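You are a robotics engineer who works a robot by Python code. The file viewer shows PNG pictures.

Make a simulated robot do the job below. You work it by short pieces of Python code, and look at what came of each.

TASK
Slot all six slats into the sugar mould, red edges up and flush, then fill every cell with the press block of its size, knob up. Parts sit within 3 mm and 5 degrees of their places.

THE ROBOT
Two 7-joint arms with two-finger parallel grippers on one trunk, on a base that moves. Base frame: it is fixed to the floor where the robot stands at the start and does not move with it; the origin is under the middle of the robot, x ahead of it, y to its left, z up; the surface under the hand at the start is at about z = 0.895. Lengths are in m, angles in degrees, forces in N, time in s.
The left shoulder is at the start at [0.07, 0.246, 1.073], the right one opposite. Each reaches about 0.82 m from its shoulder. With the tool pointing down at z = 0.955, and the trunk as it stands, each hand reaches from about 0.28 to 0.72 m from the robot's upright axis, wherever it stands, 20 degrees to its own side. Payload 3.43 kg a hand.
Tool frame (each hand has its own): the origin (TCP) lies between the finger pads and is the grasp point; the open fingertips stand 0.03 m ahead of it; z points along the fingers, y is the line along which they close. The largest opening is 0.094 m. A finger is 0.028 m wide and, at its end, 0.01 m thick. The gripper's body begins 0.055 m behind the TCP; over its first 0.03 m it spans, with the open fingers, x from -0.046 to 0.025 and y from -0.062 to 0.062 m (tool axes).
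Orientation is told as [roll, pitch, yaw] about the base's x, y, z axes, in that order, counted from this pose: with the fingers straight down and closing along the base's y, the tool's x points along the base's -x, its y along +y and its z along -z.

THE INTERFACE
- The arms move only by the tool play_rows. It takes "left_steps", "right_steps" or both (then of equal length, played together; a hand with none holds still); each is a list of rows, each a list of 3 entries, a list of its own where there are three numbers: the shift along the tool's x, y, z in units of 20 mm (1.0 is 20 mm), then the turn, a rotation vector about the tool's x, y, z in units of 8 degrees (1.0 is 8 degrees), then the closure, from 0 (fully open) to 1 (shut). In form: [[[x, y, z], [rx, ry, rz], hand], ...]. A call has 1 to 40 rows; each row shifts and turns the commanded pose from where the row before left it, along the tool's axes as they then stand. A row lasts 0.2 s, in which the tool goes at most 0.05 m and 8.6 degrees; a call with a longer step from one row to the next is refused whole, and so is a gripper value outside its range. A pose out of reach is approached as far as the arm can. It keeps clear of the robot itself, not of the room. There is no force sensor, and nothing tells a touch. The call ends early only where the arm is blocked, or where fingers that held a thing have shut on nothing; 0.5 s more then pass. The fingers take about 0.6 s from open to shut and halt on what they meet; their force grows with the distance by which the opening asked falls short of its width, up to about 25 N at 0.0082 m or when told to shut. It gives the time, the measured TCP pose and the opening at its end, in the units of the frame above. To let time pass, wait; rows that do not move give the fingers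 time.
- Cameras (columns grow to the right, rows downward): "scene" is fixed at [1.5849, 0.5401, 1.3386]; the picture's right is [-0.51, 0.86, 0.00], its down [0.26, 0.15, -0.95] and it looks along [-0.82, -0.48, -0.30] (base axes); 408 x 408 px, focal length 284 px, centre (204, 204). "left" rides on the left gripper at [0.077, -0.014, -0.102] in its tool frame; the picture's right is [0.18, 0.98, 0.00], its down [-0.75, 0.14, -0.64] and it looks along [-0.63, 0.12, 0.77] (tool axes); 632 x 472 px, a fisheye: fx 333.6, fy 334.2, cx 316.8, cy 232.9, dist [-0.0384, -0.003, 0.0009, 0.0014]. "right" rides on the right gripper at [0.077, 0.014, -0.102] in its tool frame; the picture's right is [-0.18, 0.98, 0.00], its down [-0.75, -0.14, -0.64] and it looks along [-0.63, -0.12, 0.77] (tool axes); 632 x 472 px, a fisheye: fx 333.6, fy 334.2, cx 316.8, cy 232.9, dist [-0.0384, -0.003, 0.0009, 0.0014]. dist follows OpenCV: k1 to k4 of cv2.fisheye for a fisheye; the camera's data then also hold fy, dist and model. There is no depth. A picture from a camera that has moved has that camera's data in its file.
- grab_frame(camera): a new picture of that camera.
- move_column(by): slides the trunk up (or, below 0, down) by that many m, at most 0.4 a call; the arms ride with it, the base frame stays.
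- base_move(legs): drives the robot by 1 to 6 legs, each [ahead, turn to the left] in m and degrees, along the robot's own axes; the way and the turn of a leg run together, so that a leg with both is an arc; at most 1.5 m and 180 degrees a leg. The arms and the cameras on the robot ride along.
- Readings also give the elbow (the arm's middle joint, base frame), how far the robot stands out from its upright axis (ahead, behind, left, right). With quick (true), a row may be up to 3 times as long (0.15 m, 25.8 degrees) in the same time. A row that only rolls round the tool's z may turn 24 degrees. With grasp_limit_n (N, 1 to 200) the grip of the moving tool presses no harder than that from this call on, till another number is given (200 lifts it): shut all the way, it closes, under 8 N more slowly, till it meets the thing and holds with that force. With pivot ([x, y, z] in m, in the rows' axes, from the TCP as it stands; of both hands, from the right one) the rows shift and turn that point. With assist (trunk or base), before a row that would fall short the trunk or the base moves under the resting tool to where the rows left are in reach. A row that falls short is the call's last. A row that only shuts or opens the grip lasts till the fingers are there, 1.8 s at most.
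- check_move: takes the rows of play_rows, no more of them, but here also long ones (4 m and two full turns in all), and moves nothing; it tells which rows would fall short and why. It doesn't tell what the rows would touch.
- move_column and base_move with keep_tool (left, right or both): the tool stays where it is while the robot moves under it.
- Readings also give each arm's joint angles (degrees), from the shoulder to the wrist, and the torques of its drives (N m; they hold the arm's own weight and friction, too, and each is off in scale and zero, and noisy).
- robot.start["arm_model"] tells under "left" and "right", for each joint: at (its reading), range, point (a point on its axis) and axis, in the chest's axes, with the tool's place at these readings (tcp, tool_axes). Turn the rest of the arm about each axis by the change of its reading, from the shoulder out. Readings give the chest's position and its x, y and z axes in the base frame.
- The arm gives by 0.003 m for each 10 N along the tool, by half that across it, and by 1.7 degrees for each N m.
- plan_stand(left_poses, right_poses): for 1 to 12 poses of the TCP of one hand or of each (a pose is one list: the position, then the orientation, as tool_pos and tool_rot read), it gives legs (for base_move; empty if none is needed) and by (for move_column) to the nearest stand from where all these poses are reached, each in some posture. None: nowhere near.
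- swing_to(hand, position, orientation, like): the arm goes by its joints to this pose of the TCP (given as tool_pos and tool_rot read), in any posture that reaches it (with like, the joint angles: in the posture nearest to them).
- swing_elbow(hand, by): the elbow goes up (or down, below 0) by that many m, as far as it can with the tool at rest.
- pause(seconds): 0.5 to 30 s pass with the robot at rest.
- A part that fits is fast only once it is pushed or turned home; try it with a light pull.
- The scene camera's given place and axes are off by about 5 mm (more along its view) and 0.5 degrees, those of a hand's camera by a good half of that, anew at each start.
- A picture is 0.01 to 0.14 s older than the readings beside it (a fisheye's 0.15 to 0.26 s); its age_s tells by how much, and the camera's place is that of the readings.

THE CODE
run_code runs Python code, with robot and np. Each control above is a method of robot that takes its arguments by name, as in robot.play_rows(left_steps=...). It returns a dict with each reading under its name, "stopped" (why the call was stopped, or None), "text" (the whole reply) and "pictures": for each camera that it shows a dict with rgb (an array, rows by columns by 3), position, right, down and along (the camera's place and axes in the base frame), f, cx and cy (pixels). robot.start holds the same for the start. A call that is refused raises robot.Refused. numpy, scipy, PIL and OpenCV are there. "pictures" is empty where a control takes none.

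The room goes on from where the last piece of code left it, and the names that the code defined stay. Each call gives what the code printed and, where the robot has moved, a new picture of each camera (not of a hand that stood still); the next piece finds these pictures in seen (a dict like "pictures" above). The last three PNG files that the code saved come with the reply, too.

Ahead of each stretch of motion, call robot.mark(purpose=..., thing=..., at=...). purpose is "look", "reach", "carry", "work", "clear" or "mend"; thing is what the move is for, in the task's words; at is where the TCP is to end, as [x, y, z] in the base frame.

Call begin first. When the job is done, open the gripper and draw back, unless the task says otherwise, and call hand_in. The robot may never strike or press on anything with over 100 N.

Request:
begin()

```text
The code runs in /workdir/runs/start0.
t: 0.0
left_tool_pos: [0.5105, 0.185, 1.2387]
left_tool_rot: [0.0, 0.0, 0.0]
left_opening: 0.0942
left_joint angles: [159.4, 4.3, 18.7, 59.8, 34.6, -127.0, 59.2]
left_joint torques: [12.25, -0.36, 1.68, -7.48, 0.06, 0.02, 0.09]
left_elbow: [0.198, 0.2587, 1.3346]
right_tool_pos: [0.3828, -0.1816, 1.212]
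right_tool_rot: [0.1, 0.0, -0.1]
right_opening: 0.094
right_joint angles: [169.6, 34.4, 47.2, 97.1, 12.7, -125.1, 86.9]
right_joint torques: [8.41, -2.97, 2.91, -8.08, 0.06, 0.01, 0.12]
right_elbow: [0.1355, -0.391, 1.3159]
trunk travel left (down, up): [-0.653, 0.187]
robot x, y, heading: [-0.0026, -0.0005, -0.0]
stands out: [0.571, 0.272, 0.322, 0.472]
chest position: [-0.0003, -0.0002, 1.0719]
chest axes: [[1.0, 0.0, -0.0001], [0.0, 1.0, 0.0], [0.0001, 0.0, 1.0]]
at 0 s; pictures: scene, right, left
```

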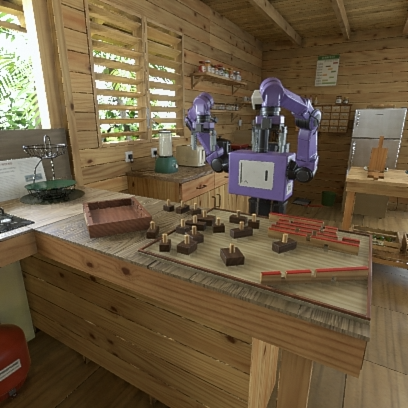

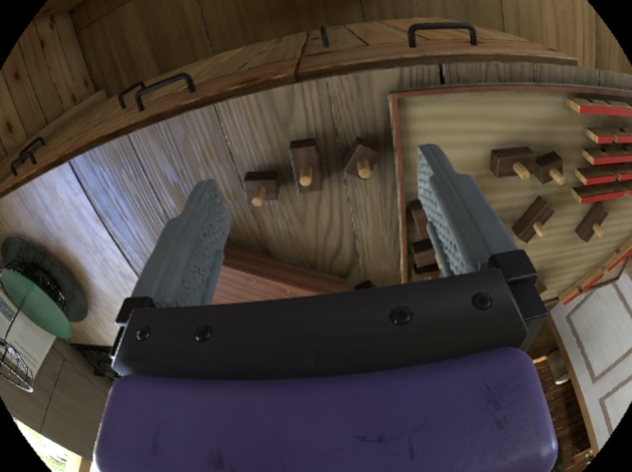

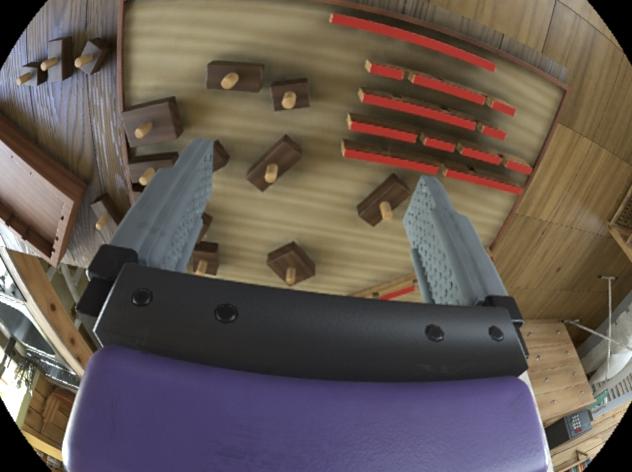

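```python
import cv2, os, pickle
from PIL import Image
print(robot.start.keys())
P=robot.start['pictures']
for k,v in P.items():
    print(k,{a:(b if a!='rgb' else b.shape) for a,b in v.items()})
print(robot.start['arm_model'])
print([a for a in dir(robot) if not a.startswith('_')])
s=P['scene']['rgb']
Image.fromarray(s[170:330,70:390]).resize((1600,800),Image.LANCZOS).save('s.png')
Image.fromarray(P['left']['rgb']).resize((1580,1180),Image.LANCZOS).save('l.png')
Image.fromarray(P['right']['rgb']).resize((1580,1180),Image.LANCZOS).save('r.png')
```

```text
dict_keys(['stopped', 'text', 't', 'left_tool_pos', 'left_tool_rot', 'left_opening', 'left_joint angles', 'left_joint torques', 'left_elbow', 'right_tool_pos', 'right_tool_rot', 'right_opening', 'right_joint angles', 'right_joint torques', 'right_elbow', 'trunk travel left (down, up)', 'robot x, y, heading', 'stands out', 'chest position', 'chest axes', 'pictures', 'arm_model'])
scene {'position': array([1.5849, 0.5401, 1.3386]), 'right': array([-0.5052,  0.863 ,  0.    ]), 'down': array([ 0.2559,  0.1498, -0.955 ]), 'along': array([-0.8242, -0.4825, -0.2966]), 'f': 284.2, 'cx': 204.0, 'cy': 204.0, 'age_s': 0.106, 'rgb': (408, 408, 3)}
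right {'position': array([ 0.3073, -0.1673,  1.3127]), 'right': array([0.1828, 0.9831, 0.0021]), 'down': array([ 0.7531, -0.1413,  0.6425]), 'along': array([ 0.6319, -0.1159, -0.7662]), 'f': 333.6, 'cx': 316.8, 'cy': 232.9, 'fy': 334.2, 'dist': array([-0.0384, -0.003 ,  0.0009,  0.0014]), 'model': 'fisheye', 'age_s': 0.174, 'rgb': (472, 632, 3)}
left {'position': array([0.4355, 0.1718, 1.3418]), 'right': array([-1.835e-01,  9.831e-01,  4.000e-04]), 'down': array([0.7533, 0.1403, 0.6426]), 'along': array([ 0.6317,  0.1182, -0.7661]), 'f': 333.6, 'cx': 316.8, 'cy': 232.9, 'fy': 334.2, 'dist': array([-0.0384, -0.003 ,  0.0009,  0.0014]), 'model': 'fisheye', 'age_s': 0.192, 'rgb': (472, 632, 3)}
{'left': {'at': [159.45, 4.28, 18.69, 59.8, 34.58, -127.01, 59.18], 'range': [[-66.0, 170.0], [-23.0, 147.0], [-147.0, 147.0], [2.0, 144.0], [-164.0, 164.0], [-164.0, 164.0], [-172.0, 172.0]], 'point': [[0.0699, 0.1771, 0.0001], [0.0699, 0.2463, 0.0001], [0.1003, 0.2528, 0.0812], [0.1978, 0.2585, 0.2612], [0.295, 0.2396, 0.3114], [0.5111, 0.1854, 0.3573], [0.5111, 0.1854, 0.3023]], 'axis': [[0.0, -1.0, 0.0], [-0.9364, 0.0, 0.351], [-0.35, -0.0747, -0.9338], [0.2752, 0.9446, -0.1787], [-0.9499, 0.2386, -0.2018], [-0.7441, -0.4434, 0.4997], [-0.0006, 0.0, 1.0]], 'slides': [False, False, False, False, False, False, False], 'tcp': [0.5112, 0.1854, 0.1673], 'tool_axes': [[-1.0, 0.0002, -0.0006], [0.0002, 1.0, 0.0], [0.0006, 0.0, -1.0]]}, 'right': {'at': [169.6, 34.38, 47.2, 97.11, 12.69, -125.12, 86.92], 'range': [[-66.0, 170.0], [-23.0, 147.0], [-147.0, 147.0], [2.0, 144.0], [-164.0, 164.0], [-164.0, 164.0], [-172.0, 172.0]], 'point': [[0.0699, -0.177, 0.0001], [0.0699, -0.2462, 0.0001], [0.0828, -0.2953, 0.0706], [0.135, -0.3918, 0.2436], [0.2191, -0.3344, 0.288], [0.3826, -0.1818, 0.3295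], [0.3826, -0.1818, 0.2745]], 'axis': [[0.0, -1.0, 0.0], [0.9836, 0.0, -0.1804], [0.1489, -0.5647, 0.8118], [-0.6525, 0.5607, 0.5097], [0.7189, 0.6708, 0.1823], [0.8652, -0.0458, -0.4994], [0.0009, 0.0006, -1.0]], 'slides': [False, False, False, False, False, False, False], 'tcp': [0.3827, -0.1817, 0.1395], 'tool_axes': [[-1.0, -0.0006, -0.0009], [-0.0006, 1.0, 0.0006], [0.0009, 0.0006, -1.0]]}}
['Refused', 'start']
at 0 s; pictures: s.png, l.png, r.png
```

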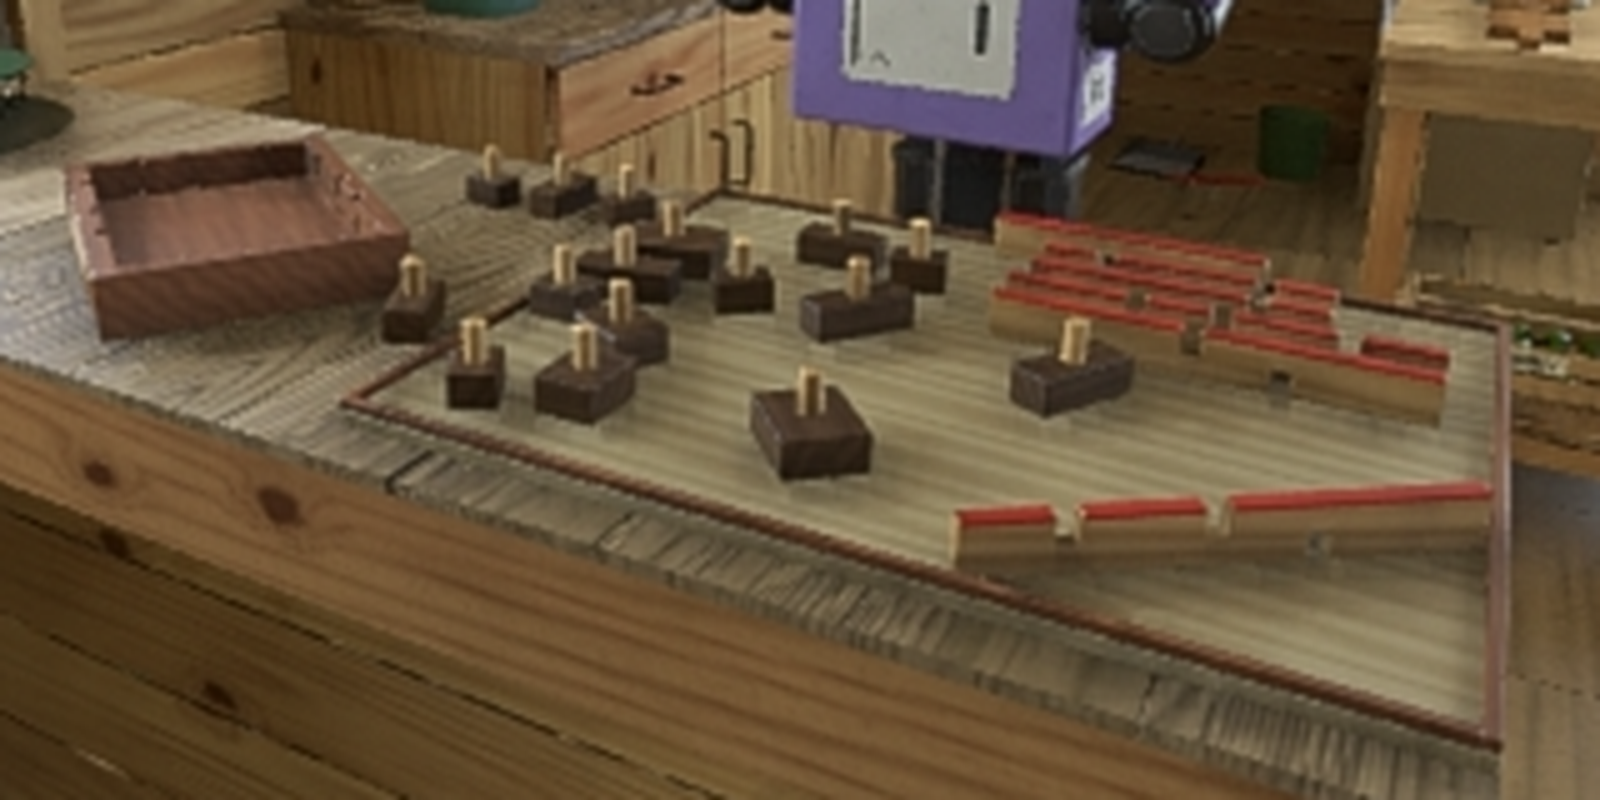

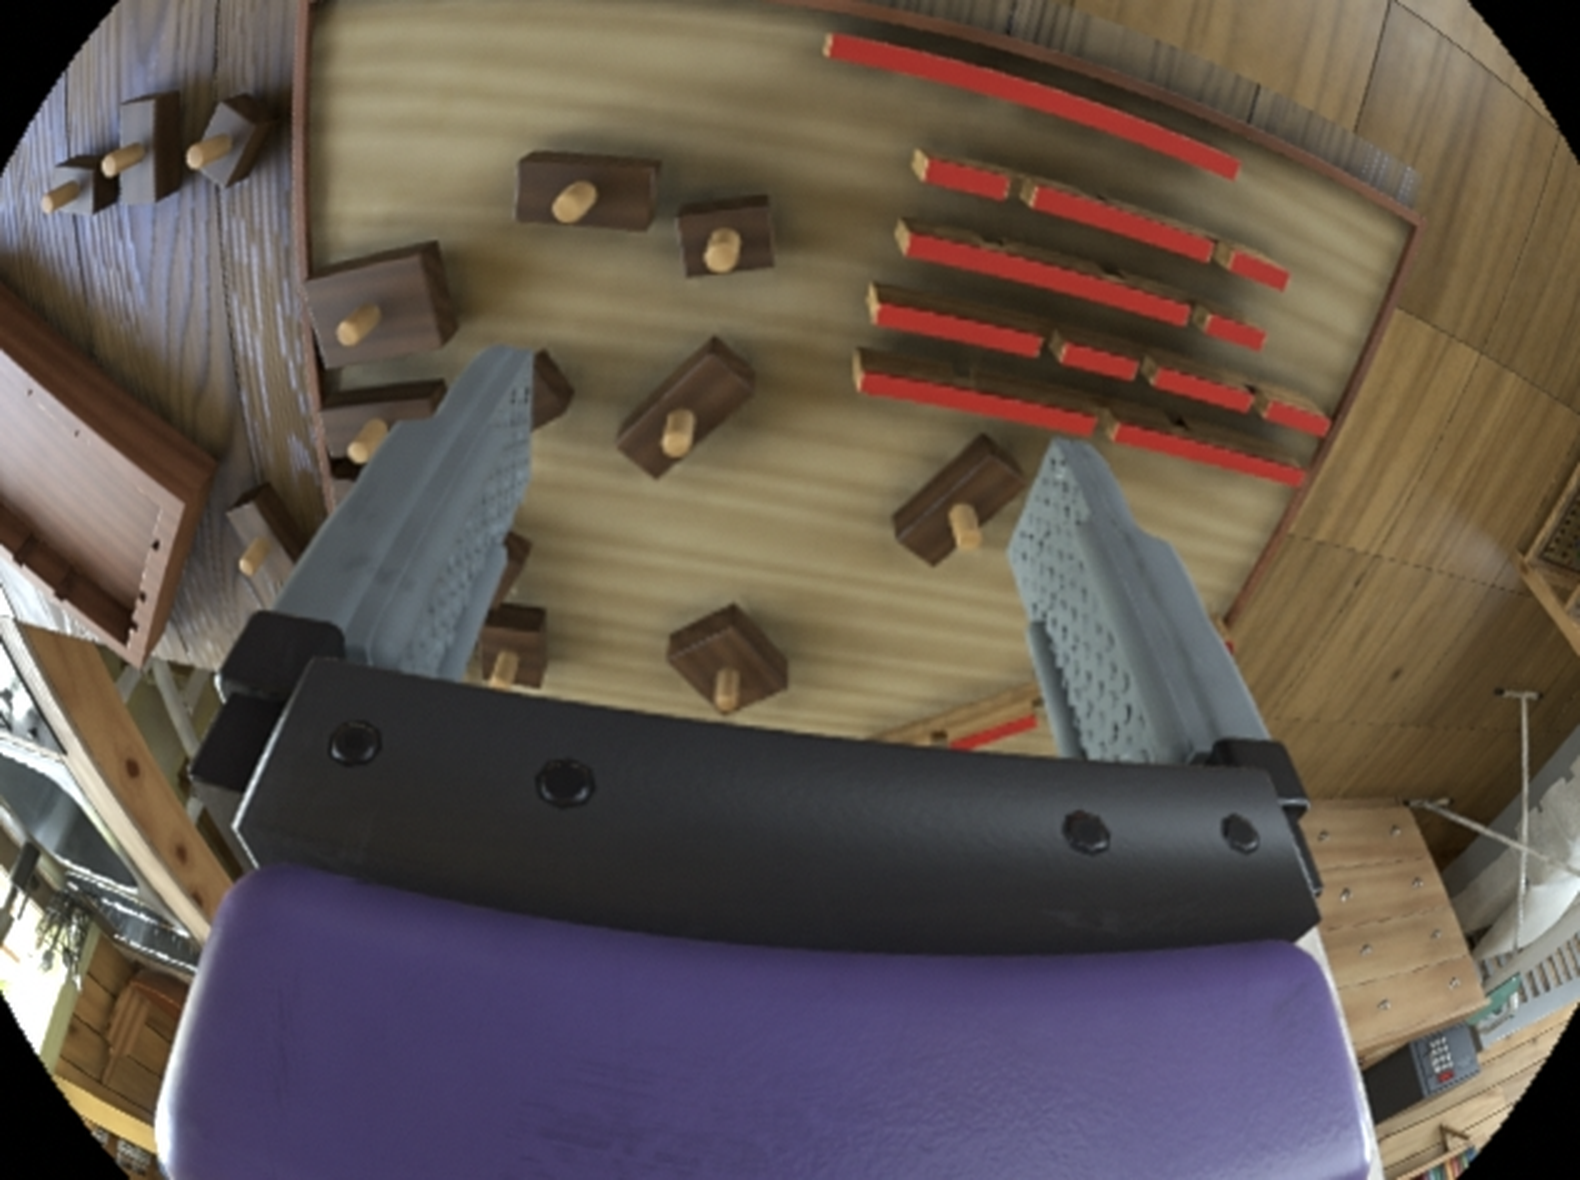

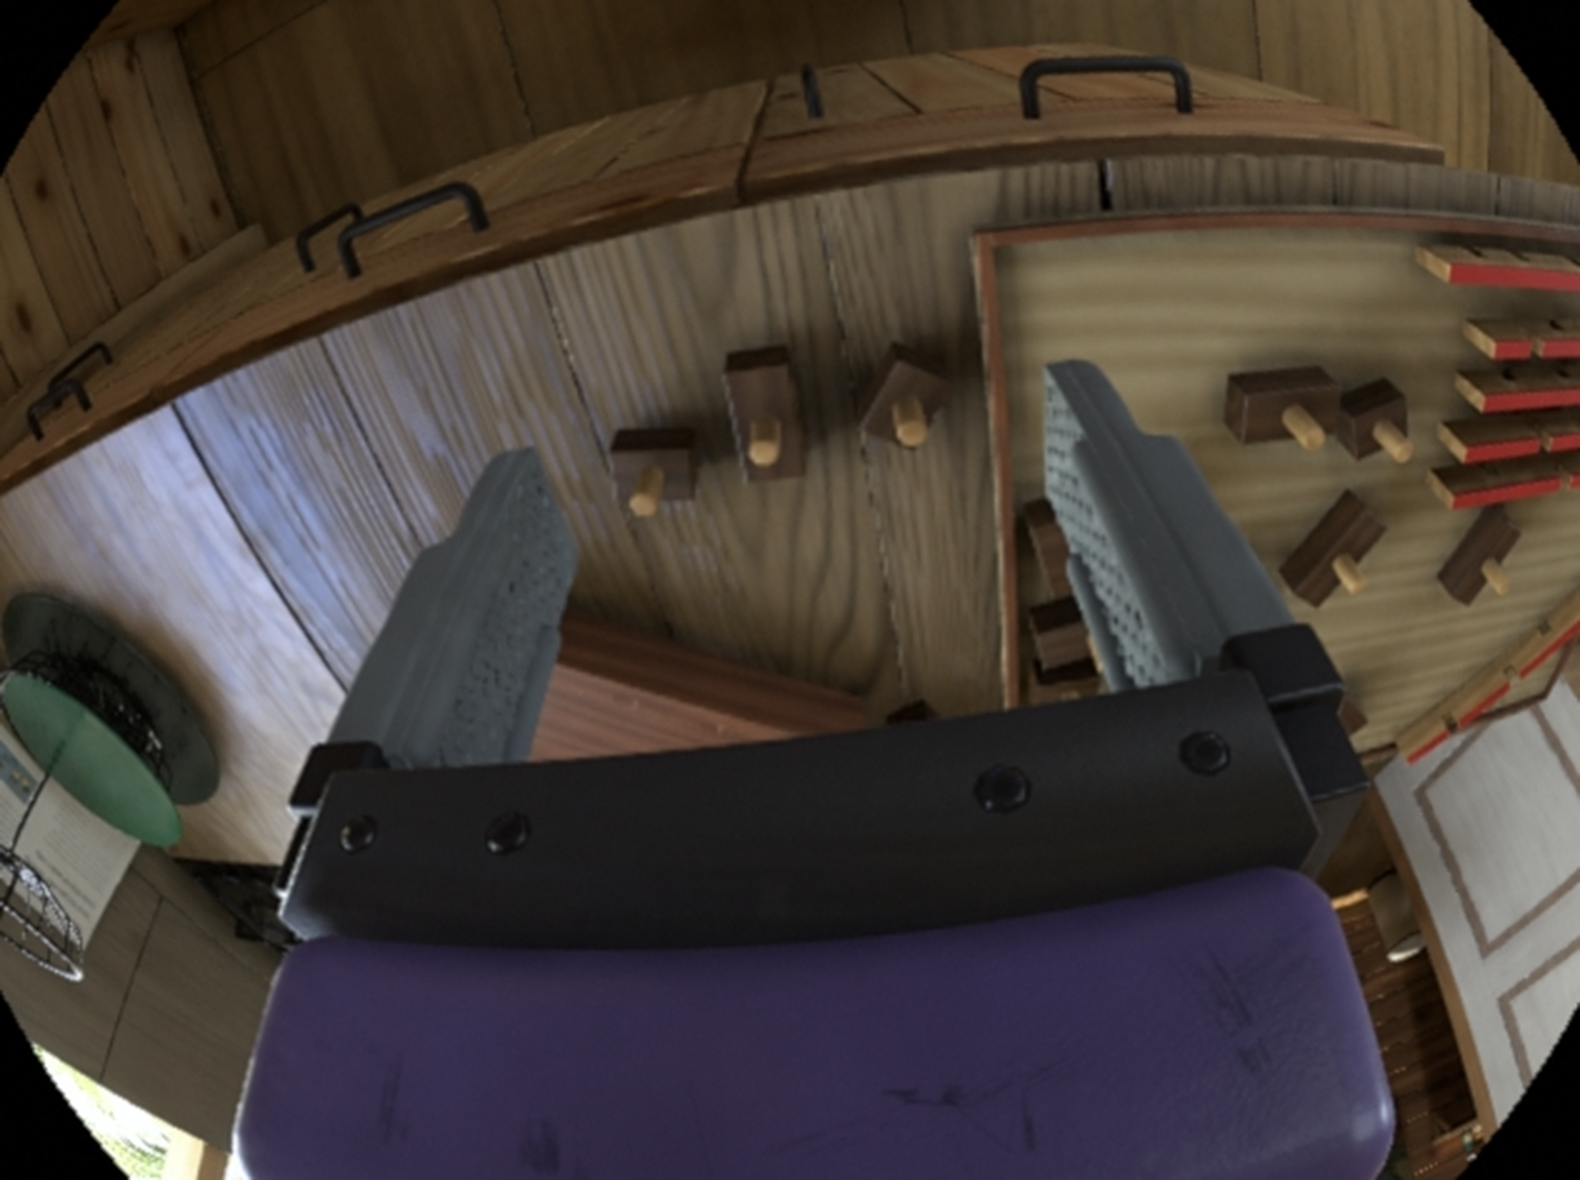

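```python
from scipy.spatial.transform import Rotation as Rot
from scipy.optimize import least_squares
def proj(c,X):
    X=np.asarray(X,float); d=X-c['position']
    x=d@c['right']; y=d@c['down']; z=d@c['along']
    if c.get('model')=='fisheye':
        r=np.hypot(x,y); th=np.arctan2(r,z); k=c['dist']
        td=th*(1+k[0]*th**2+k[1]*th**4+k[2]*th**6+k[3]*th**8)
        s=td/np.maximum(r,1e-12)
        return np.stack([c['cx']+c['f']*x*s,c['cy']+c['fy']*y*s],-1)
    return np.stack([c['cx']+c['f']*x/z,c['cy']+c['f']*y/z],-1)
def ray(c,uv):
    uv=np.asarray(uv,float)
    a=(uv[...,0]-c['cx'])/c['f']; b=(uv[...,1]-c['cy'])/c.get('fy',c['f'])
    if c.get('model')=='fisheye':
        td=np.hypot(a,b); th=td.copy(); k=c['dist']
        for _ in range(20):
            th=td/(1+k[0]*th**2+k[1]*th**4+k[2]*th**6+k[3]*th**8)
        s=np.sin(th)/np.maximum(td,1e-12); x,y,z=a*s,b*s,np.cos(th)
    else:
        n=np.sqrt(a*a+b*b+1); x,y,z=a/n,b/n,1/n
    return x[...,None]*c['right']+y[...,None]*c['down']+z[...,None]*c['along']
def hit(c,uv,z):
    d=ray(c,uv); t=(z-c['position'][2])/d[...,2]
    return c['position']+t[...,None]*d
def tri(obs):
    A=np.zeros((3,3)); b=np.zeros(3)
    for c,uv in obs:
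        d=ray(c,uv); d/=np.linalg.norm(d); M=np.eye(3)-np.outer(d,d); A+=M; b+=M@c['position']
    X=np.linalg.solve(A,b)
    return X,[np.round(proj(c,X)-uv,1) for c,uv in obs]
def ortho(c,z,xr,yr,res=0.0005,grid=0.05,img=None):
    # up = +x, left = +y
    xs=np.arange(xr[1],xr[0],-res); ys=np.arange(yr[1],yr[0],-res)
    X,Y=np.meshgrid(xs,ys,indexing='ij')
    uv=proj(c,np.stack([X,Y,np.full_like(X,z)],-1)).astype(np.float32)
    im=cv2.remap(c['rgb'] if img is None else img,uv[...,0],uv[...,1],cv2.INTER_CUBIC)
    im=np.ascontiguousarray(im)
    if grid:
        for x in np.arange(np.ceil(xr[0]/grid)*grid,xr[1],grid):
            r=int(round((xr[1]-x)/res)); cv2.line(im,(0,r),(12,r),(0,255,255),1); cv2.putText(im,'%.2f'%x,(14,r+4),0,0.45,(0,255,255),1)
            for y in np.arange(np.ceil(yr[0]/grid)*grid,yr[1],grid):
                cv2.circle(im,(int(round((yr[1]-y)/res)),r),1,(0,255,255),-1)
        for y in np.arange(np.ceil(yr[0]/grid)*grid,yr[1],grid):
            q=int(round((yr[1]-y)/res)); cv2.line(im,(q,0),(q,12),(0,255,255),1); cv2.putText(im,'%.2f'%y,(q-18,26),0,0.45,(0,255,255),1)
    return im
def save(im,n): Image.fromarray(im).save(n)
def avg(cam,n=8):
    fs=[robot.grab_frame(camera=cam)['pictures'][cam] for _ in range(n)]
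    c=dict(fs[-1]); c['rgb']=np.clip(np.mean([f['rgb'].astype(float) for f in fs],0)+.5,0,255).astype(np.uint8)
    return c
r=robot.grab_frame(camera='scene'); print(r['text'], r.keys())
S0=avg('scene'); L0=avg('left'); R0=avg('right')
print(robot.grab_frame(camera='scene')['text'])
save(ortho(S0,0.93,(0.3,1.0),(-0.5,0.65),0.0008),'s.png')
save(ortho(L0,0.93,(0.3,1.0),(-0.5,0.65),0.0008),'l.png')
save(ortho(R0,0.93,(0.3,1.0),(-0.5,0.65),0.0008),'r.png')
```

```text
taken dict_keys(['stopped', 'text', 'taken', 'pictures'])
taken
at 0 s; pictures: s.png, l.png, r.png
```

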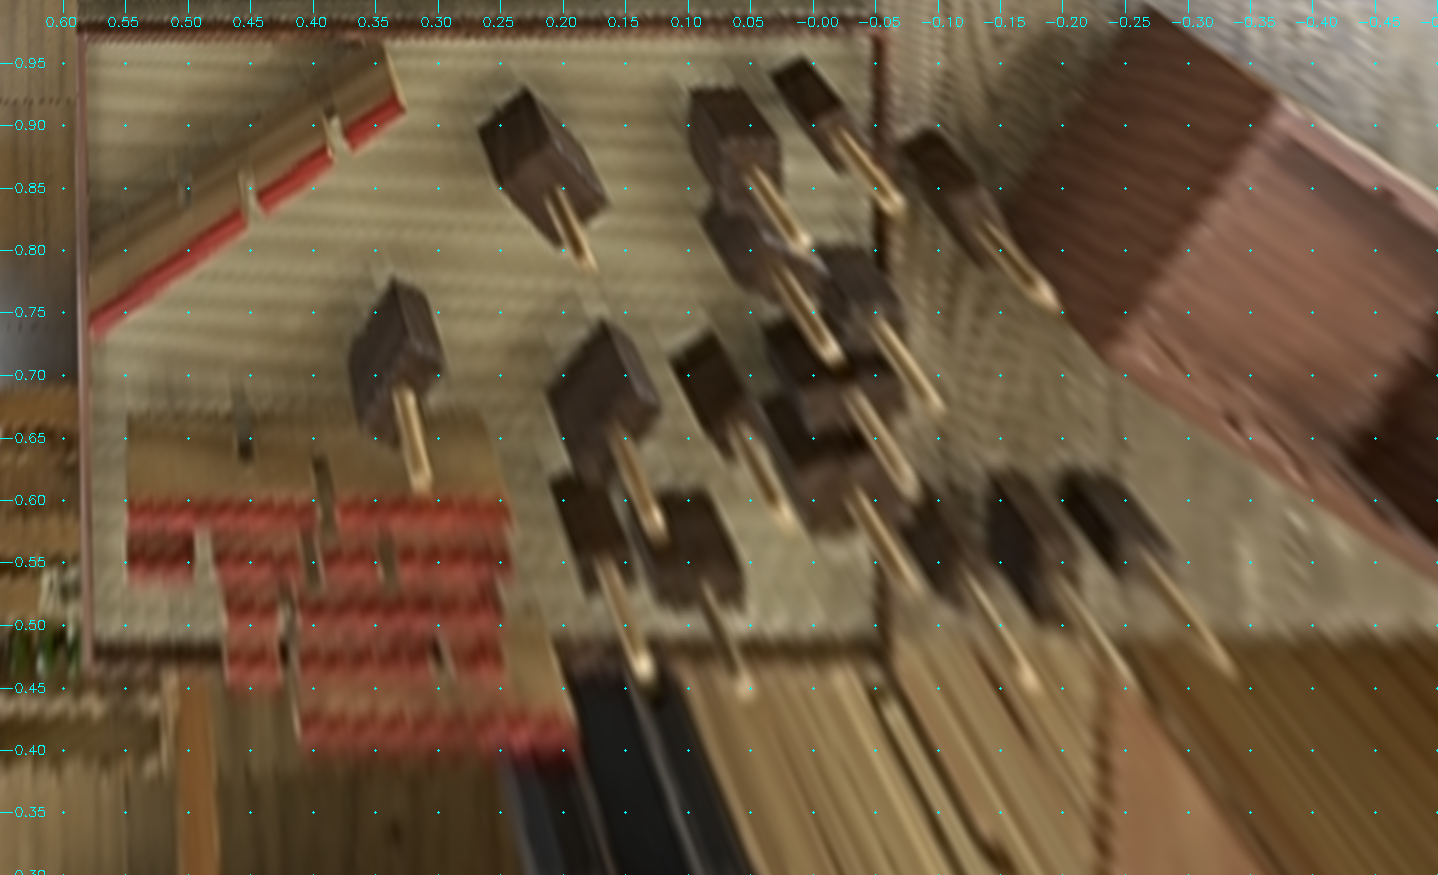

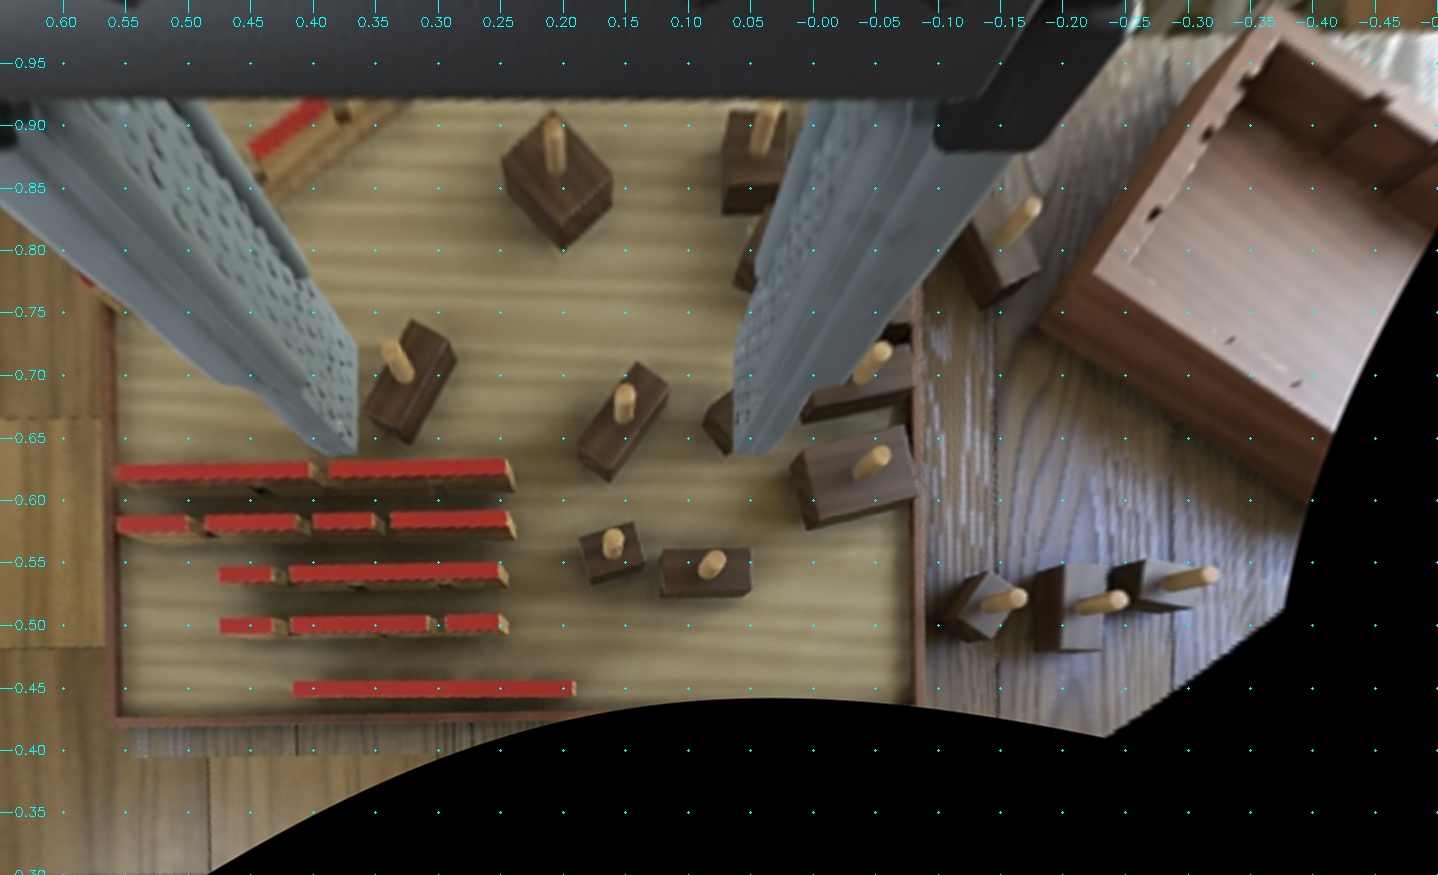

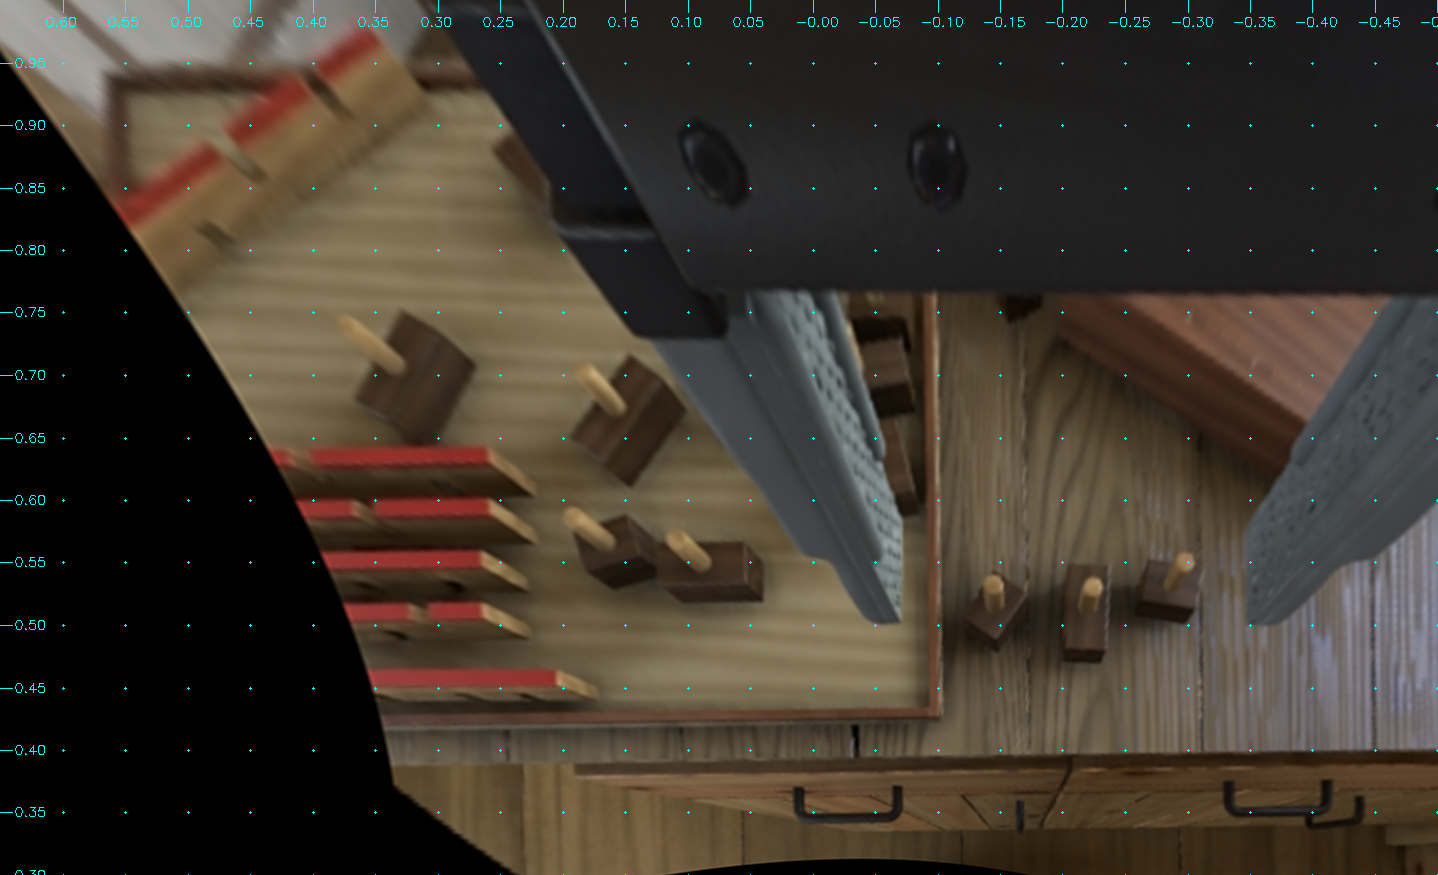

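```python
def crop(c,u0,v0,u1,v1,k=8,gamma=1.0,pts=None,step=10,lines=None):
    im=c['rgb'][v0:v1,u0:u1]
    im=cv2.resize(im,None,fx=k,fy=k,interpolation=cv2.INTER_CUBIC)
    if gamma!=1: im=(255*(im/255.)**gamma).astype(np.uint8)
    im=np.ascontiguousarray(im)
    for u in range((u0//step+1)*step,u1,step):
        q=int((u-u0+.5)*k); cv2.line(im,(q,0),(q,8),(0,255,255),1); cv2.putText(im,str(u),(q-12,20),0,0.4,(0,255,255),1)
    for v in range((v0//step+1)*step,v1,step):
        q=int((v-v0+.5)*k); cv2.line(im,(0,q),(8,q),(0,255,255),1); cv2.putText(im,str(v),(10,q+4),0,0.4,(0,255,255),1)
    if pts is not None:
        for p in pts: cv2.circle(im,(int((p[0]-u0+.5)*k),int((p[1]-v0+.5)*k)),2,(0,255,0),-1)
    if lines is not None:
        for a,b in lines:
            uv=proj(c,np.linspace(a,b,20)); q=(((uv-[u0,v0]+.5)*k-.5)*16).astype(np.int32)
            cv2.polylines(im,[q],False,(0,255,0),1,cv2.LINE_AA,4)
    return im
save(crop(S0,75,190,165,245,16,0.7),'s.png')
save(crop(L0,0,105,125,280,7,0.7),'l.png')
save(crop(S0,255,205,378,290,12,0.8),'r.png')
for poses in ([[0.91,-0.37,0.97,0,0,0]],[[0.91,-0.37,0.97,0,0,60],[0.58,0.40,0.95,0,0,90]],[[0.78,-0.42,0.97,0,0,60],[0.58,0.40,0.95,0,0,90]],[[0.78,-0.42,0.97,0,0,60],[0.83,0.44,0.95,0,0,120]]):
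    try: print(robot.plan_stand(right_poses=poses))
    except Exception as e: print('err',e)
```

```text
{'stopped': None, 'text': 'legs: [[1.2, 0.0]]\nby: 0.0', 'legs': [[1.2, 0.0]], 'by': 0.0, 'pictures': {}}
{'stopped': None, 'text': 'legs: [[0.0, 7.1], [1.2093, 0.0], [0.0, -97.1]]\nby: 0.0', 'legs': [[0.0, 7.1], [1.2093, 0.0], [0.0, -97.1]], 'by': 0.0, 'pictures': {}}
{'stopped': None, 'text': 'legs: [[0.075, 0.0], [0.0, 60.0]]\nby: 0.1', 'legs': [[0.075, 0.0], [0.0, 60.0]], 'by': 0.1, 'pictures': {}}
{'stopped': None, 'text': 'legs: [[0.0, 7.1], [1.2093, 0.0], [0.0, -67.1]]\nby: 0.1', 'legs': [[0.0, 7.1], [1.2093, 0.0], [0.0, -67.1]], 'by': 0.1, 'pictures': {}}
at 0 s; pictures: scene, s.png, l.png, r.png
```

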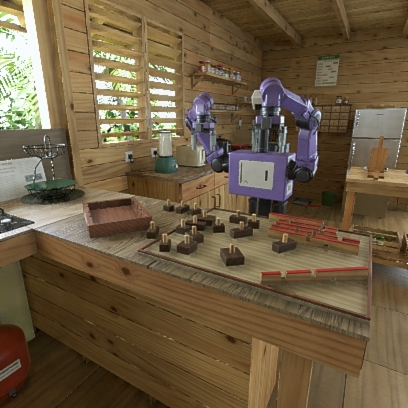

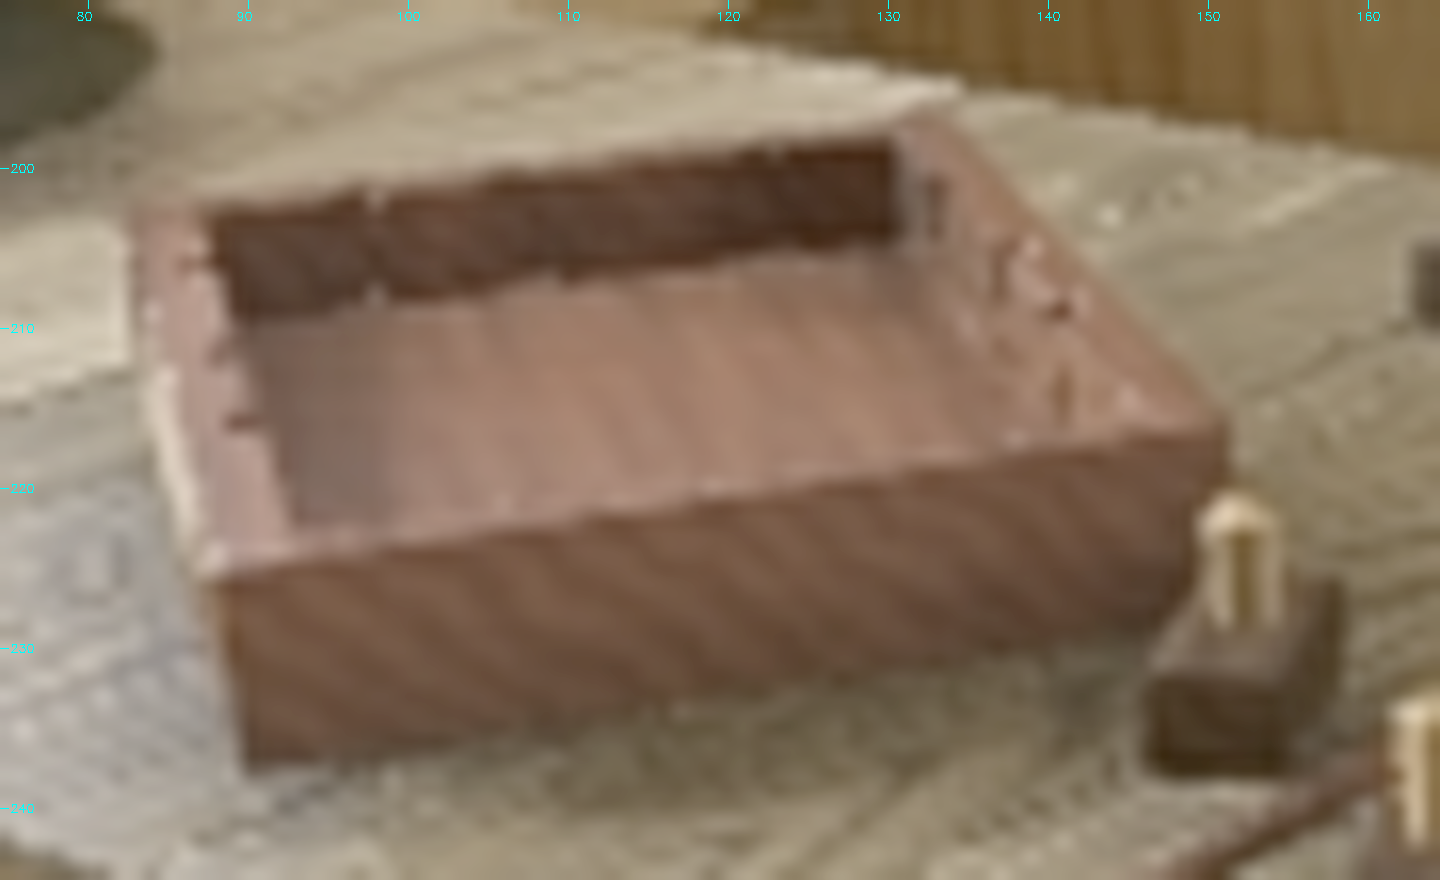

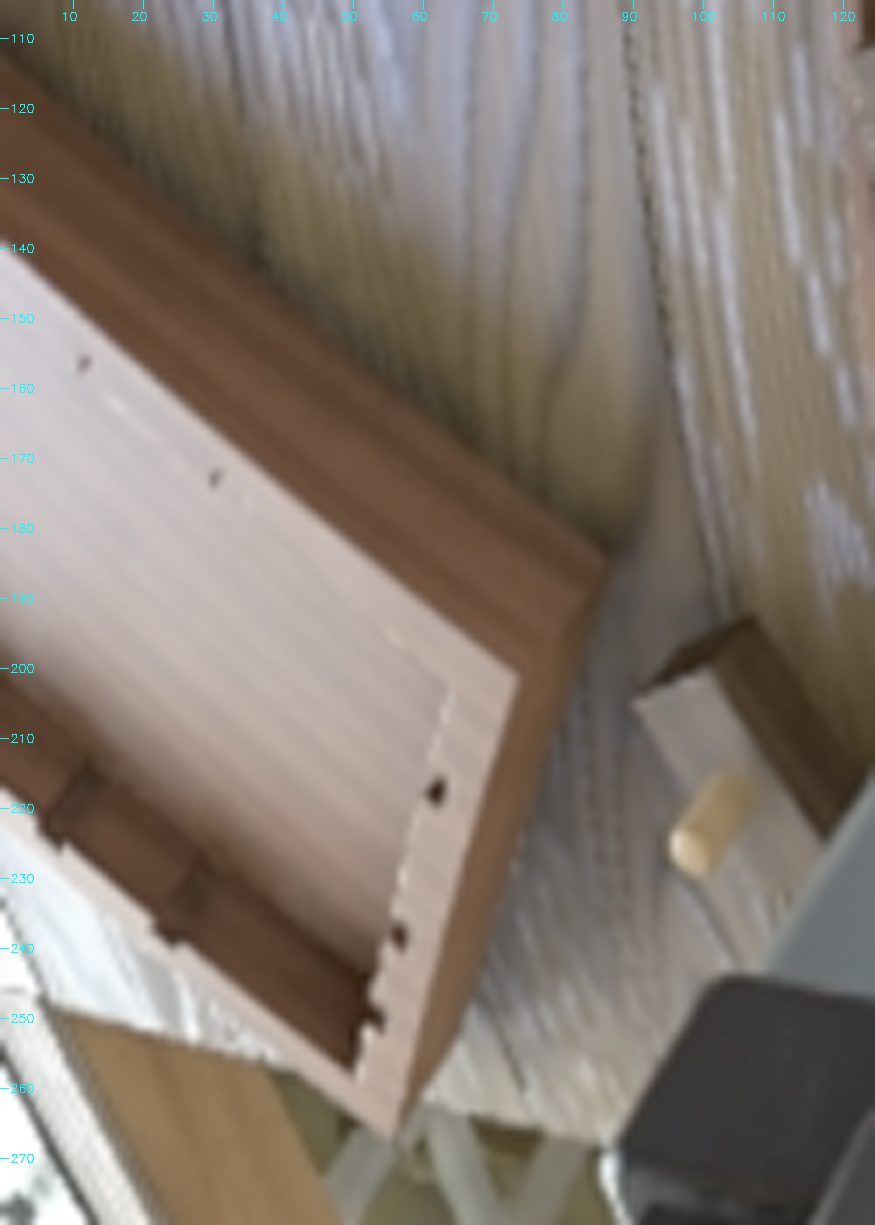

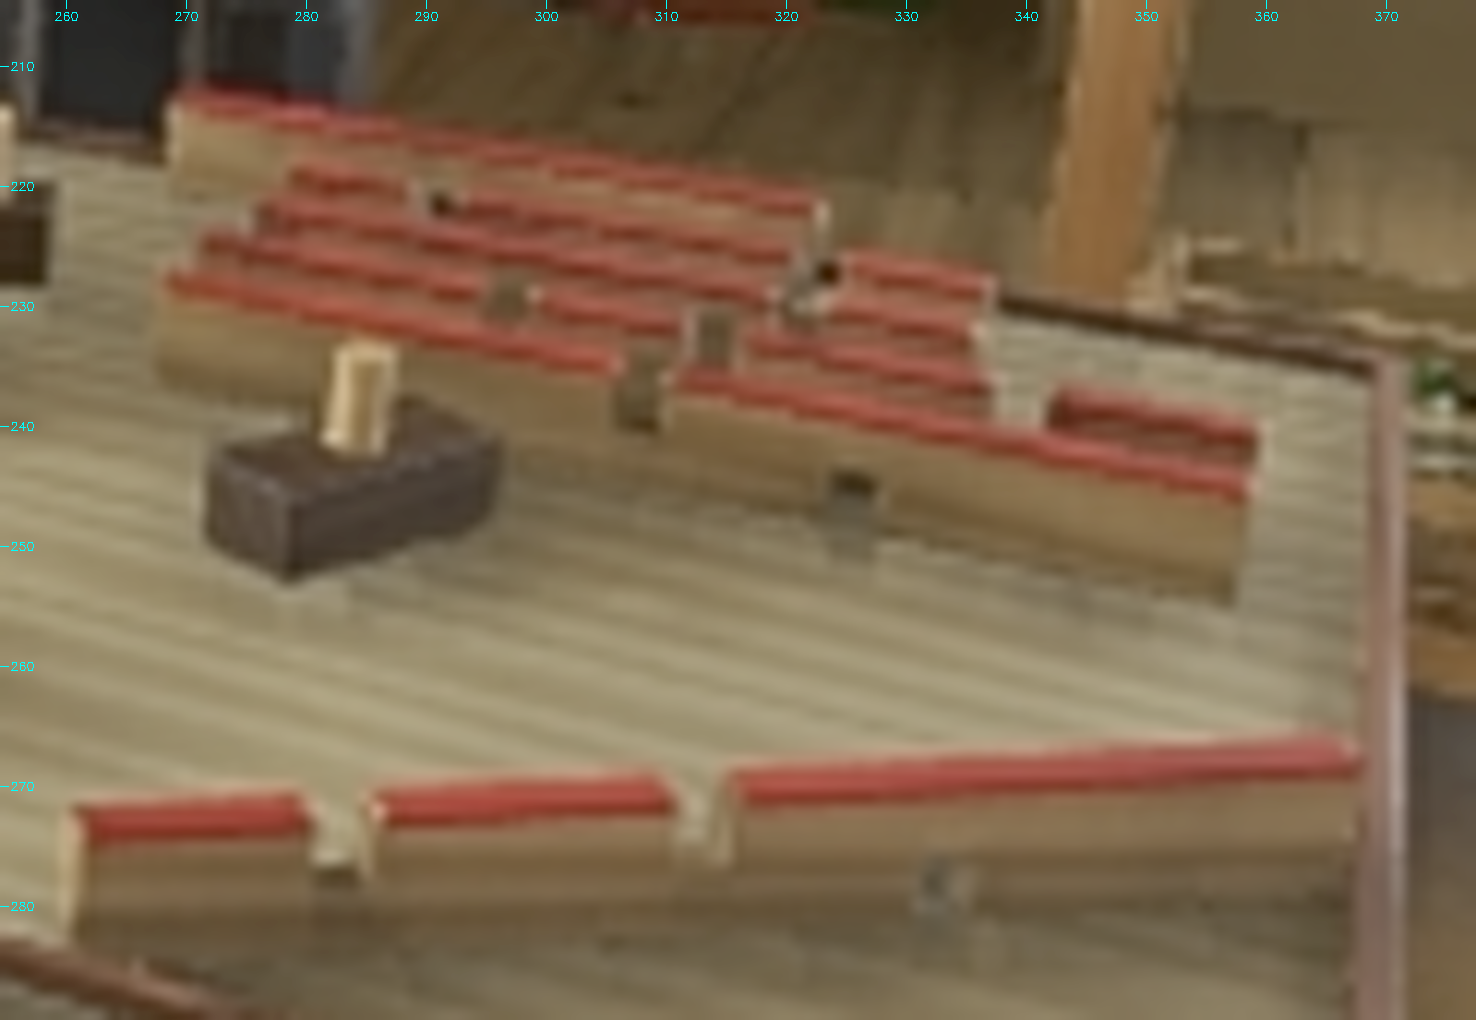

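```python
np.set_printoptions(precision=4,suppress=True,linewidth=160)
print('mould NL top',tri([(L0,[74,201.2]),(S0,[151.3,216.2])]))
print('mould NL bot',tri([(L0,[87,185]),(R0,[346,279])]))
print('mould FL top',tri([(L0,[56,267.3]),(S0,[87,225.7])]))
for uv in ([151.3,216.2],[87,225.7],[82.5,202],[133,196.2]): print(hit(S0,uv,0.95))
print(hit(S0,[89.7,237.8],0.893))
# slats
print('A',tri([(L0,[332.5,18]),(R0,[578,109.5]),(S0,[269,212.7])]))
print('E',tri([(L0,[344.5,152.5]),(R0,[580.5,198.5]),(S0,[268.5,227.5])]))
print('knob',tri([(L0,[288,102]),(R0,[561,181]),(S0,[254,214])]))
print('knob',tri([(L0,[227,83]),(R0,[525,175]),(S0,[238,210])]))
print('knob',tri([(L0,[270,177]),(R0,[542,233]),(S0,[241.5,221.3])]))
print('knob',tri([(L0,[78,62]),(R0,[364,174]),(S0,[195,202.8])]))
kn=[(490,147),(562,153),(627,166),(672,201),(624,227),(563,246),(741,238),(620,282),(412,257),(474,320),(584,326),(810,370),(1075,320),(858,258),(920,221),(842,201)]
for k in kn: print(hit(S0,[70+k[0]/5-.4,170+k[1]/5-.4],0.965))
for poses in ([[0.85,-0.1,0.97,0,0,0]],[[0.9,-0.1,0.97,0,0,0]],[[0.93,-0.1,0.97,0,0,0]],[[0.96,-0.1,0.97,0,0,0]],[[0.86,-0.37,0.97,0,0,0]],[[0.88,-0.37,0.97,0,0,0]],[[0.80,-0.57,0.97,0,0,0]],[[0.75,-0.25,0.97,0,0,0]]):
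    try: print(poses,robot.plan_stand(right_poses=poses)['text'])
    except Exception as e: print('err',e)
```

```text
mould NL top (array([ 0.7586, -0.1939,  0.9538]), [array([ 1.8, -1.3]), array([-0.7, -0.8])])
mould NL bot (array([ 0.7577, -0.1964,  0.9081]), [array([-0.,  0.]), array([-0.,  0.])])
mould FL top (array([ 0.9597, -0.3283,  0.9542]), [array([ 1. , -0.9]), array([-0.5, -0.8])])
[ 0.7567 -0.1921  0.95  ]
[ 0.9574 -0.3289  0.95  ]
[ 0.7671 -0.6027  0.95  ]
[ 0.5717 -0.4691  0.95  ]
[ 0.9433 -0.3418  0.893 ]
A (array([0.4514, 0.1944, 0.9408]), [array([1.1, 1.9]), array([ 1.6, -2. ]), array([-1. ,  0.2])])
E (array([0.6208, 0.2469, 0.9421]), [array([ 2.2, -0.1]), array([ 1.1, -0.2]), array([-1.4,  0.2])])
knob (array([0.5596, 0.1639, 0.9629]), [array([2.6, 1.7]), array([ 1.8, -2.3]), array([-1.7,  0. ])])
knob (array([0.5435, 0.0881, 0.9627]), [array([2.1, 0.4]), array([ 2. , -1.7]), array([-1.4, -0.1])])
knob (array([0.6637, 0.1542, 0.9633]), [array([ 1.8, -0.2]), array([ 2.5, -1. ]), array([-1.9,  0.1])])
knob (array([ 0.5165, -0.1417,  0.9538]), [array([ 1.1, -0.3]), array([ 3.4, -3.1]), array([-1.4, -0.5])])
[ 0.5648 -0.2553  0.965 ]
[ 0.547  -0.1856  0.965 ]
[ 0.5515 -0.1117  0.965 ]
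[ 0.6169 -0.0266  0.965 ]
[ 0.692  -0.0265  0.965 ]
[ 0.752  -0.0434  0.965 ]
[0.6679 0.0649 0.965 ]
[0.7925 0.0334 0.965 ]
[ 0.8282 -0.1268  0.965 ]
[ 0.899  -0.0137  0.965 ]
[0.8704 0.0548 0.965 ]
[0.8566 0.2116 0.965 ]
[0.6974 0.3306 0.965 ]
[0.6627 0.1601 0.965 ]
[0.5605 0.1697 0.965 ]
[0.5455 0.0955 0.965 ]
[[0.85, -0.1, 0.97, 0, 0, 0]] legs: [[0.075, 0.0], [0.0, 60.0]]
by: 0.1
[[0.9, -0.1, 0.97, 0, 0, 0]] legs: [[1.2, 0.0]]
by: 0.0
[[0.93, -0.1, 0.97, 0, 0, 0]] legs: [[1.2, 0.0]]
by: 0.0
[[0.96, -0.1, 0.97, 0, 0, 0]] legs: [[1.2, 0.0]]
by: 0.0
[[0.86, -0.37, 0.97, 0, 0, 0]] legs: [[0.0, -71.6], [0.2372, 0.0], [0.0, 131.6]]
by: 0.1
[[0.88, -0.37, 0.97, 0, 0, 0]] legs: [[1.2, 0.0]]
by: 0.0
[[0.8, -0.57, 0.97, 0, 0, 0]] legs: [[0.0, -78.7], [0.3824, 0.0], [0.0, 138.7]]
by: 0.0
[[0.75, -0.25, 0.97, 0, 0, 0]] legs: [[0.075, 0.0], [0.0, 30.0]]
by: 0.0
at 0 s; pictures: scene
```

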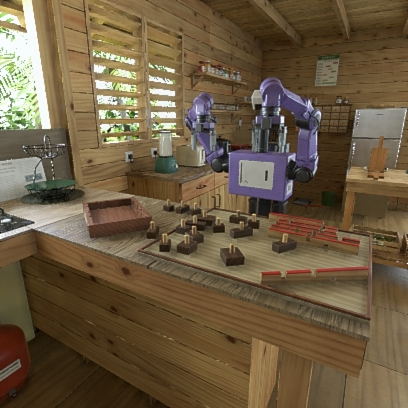

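```python
RD=np.diag([-1.,1,-1])
def Rof(rpy): return Rot.from_euler('xyz',rpy,degrees=True).as_matrix()@RD
def rpyof(R): return Rot.from_matrix(R@RD).as_euler('xyz',degrees=True)
def Rz(a): return Rot.from_euler('z',a,degrees=True).as_matrix()
def row(p0,Ra,p1,Rb,g):
    return [list(map(float,Ra.T@(p1-p0)/0.02)),list(map(float,np.degrees(Rot.from_matrix(Ra.T@Rb).as_rotvec())/8)),float(g)]
st=robot.start
def hypo(stand,by,wps):
    bx,by_,h=stand
    p=np.array(st['right_tool_pos']); R=Rof(st['right_tool_rot']); rows=[]; yp=0; idx=[]
    for i,(x,y,z,yaw) in enumerate(wps):
        q=Rz(-h)@np.array([x-bx,y-by_,z-by]); yq=yaw-h
        n=int(abs(yq-yp)//120)+1; pa=p.copy()
        for k in range(1,n+1):
            qq=pa+(q-pa)*k/n; Rq=Rof([0,0,yp+(yq-yp)*k/n]); rows.append(row(p,R,qq,Rq,0)); p,R=qq,Rq; idx.append(i)
        yp=yq
    r=robot.check_move(right_steps=rows)
    return idx,r['text']
for stand in [(0.075,-0.06,60),(0.075,-0.125,75),(0.075,-0.19,90)]:
  for by in (0.1,0.18):
    print(stand,by)
    print(hypo(stand,by,[(0.45,0.25,1.1,stand[2]-60),(0.58,0.37,1.02,-90),(0.58,0.37,0.95,-90),(0.58,0.37,1.03,-90),(0.77,-0.38,1.03,56),(0.77,-0.38,0.96,56),(0.77,-0.38,1.03,56),(0.5,0.35,1.03,90),(0.5,0.35,0.95,90),(0.5,0.35,1.03,90),(0.79,-0.35,1.03,-34),(0.79,-0.35,.96,-34)]))
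    print(hypo(stand,by,[(0.45,0.25,1.1,stand[2]-30),(0.85,0.205,1.03,45),(0.85,0.205,0.97,45),(0.85,0.205,1.05,45),(0.89,-0.357,1.05,-34),(0.89,-0.357,.98,-34),(0.89,-0.357,1.05,-34),(0.695,0.325,1.05,60),(0.695,0.325,.97,60),(0.695,0.325,1.05,60),(0.759,-0.544,1.05,-34),(0.759,-0.544,0.98,-34),(0.63,-0.455,0.98,-34),(0.52,-0.14,0.97,0)]))
```

```text
(0.075, -0.06, 60) 0.1
([0, 1, 2, 3, 4, 4, 5, 6, 7, 8, 9, 10, 10, 11], 'every row is in reach')
([0, 1, 2, 3, 4, 5, 6, 7, 8, 9, 10, 11, 12, 13], 'right hand would fall short: row 14 (row 14: joint 1, 2 at its end (1 is at the shoulder); short by 0.227 m and 23.0 degrees; the last pose is in reach with the trunk moved by 0.15 m; with assist the robot looks for a place from which the rows are in reach)')
(0.075, -0.06, 60) 0.18
([0, 1, 2, 3, 4, 4, 5, 6, 7, 8, 9, 10, 10, 11], 'every row is in reach')
([0, 1, 2, 3, 4, 5, 6, 7, 8, 9, 10, 11, 12, 13], 'right hand would fall short: row 14 (row 14: joint 2 at its end (1 is at the shoulder); short by 0.162 m and 17.0 degrees; the last pose is in reach with the trunk moved by 0.1 m; with assist the robot looks for a place from which the rows are in reach)')
(0.075, -0.125, 75) 0.1
([0, 1, 2, 3, 4, 4, 5, 6, 7, 8, 9, 10, 10, 11], 'every row is in reach')
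([0, 1, 2, 3, 4, 5, 6, 7, 8, 9, 10, 11, 12, 13], 'right hand would fall short: row 11, 13, 14 (row 11: joint 2, 6 at its end (1 is at the shoulder); short by 0.241 m and 26.0 degrees; the last pose is in reach with the trunk moved by -0.2 m; with assist the robot looks for a place from which the rows are in reach)')
(0.075, -0.125, 75) 0.18
([0, 1, 2, 3, 4, 4, 5, 6, 7, 8, 9, 10, 10, 11], 'every row is in reach')
([0, 1, 2, 3, 4, 5, 6, 7, 8, 9, 10, 11, 12, 13], 'right hand would fall short: row 14 (row 14: joint 2 at its end (1 is at the shoulder); short by 0.103 m and 11.0 degrees; the last pose is in reach with the trunk moved by 0.1 m; with assist the robot looks for a place from which the rows are in reach)')
(0.075, -0.19, 90) 0.1
([0, 1, 1, 2, 3, 4, 4, 5, 6, 7, 8, 9, 10, 10, 11], 'every row is in reach')
([0, 1, 2, 3, 4, 5, 6, 7, 8, 9, 10, 11, 12, 13], 'right hand would fall short: row 11, 12, 13, 14 (row 11: joint 2, 6 at its end (1 is at the shoulder); short by 0.413 m and 45.0 degrees; the last pose is in reach with the trunk moved by 0.15 m; with assist the robot looks for a place from which the rows are in reach)')
(0.075, -0.19, 90) 0.18
([0, 1, 1, 2, 3, 4, 4, 5, 6, 7, 8, 9, 10, 10, 11], 'every row is in reach')
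([0, 1, 2, 3, 4, 5, 6, 7, 8, 9, 10, 11, 12, 13], 'right hand would fall short: row 14 (row 14: joint 4 at its end (1 is at the shoulder); short by 0.064 m and 7.0 degrees; the last pose is in reach with the trunk moved by 0.1 m; with assist the robot looks for a place from which the rows are in reach)')
at 0 s; pictures: scene
```

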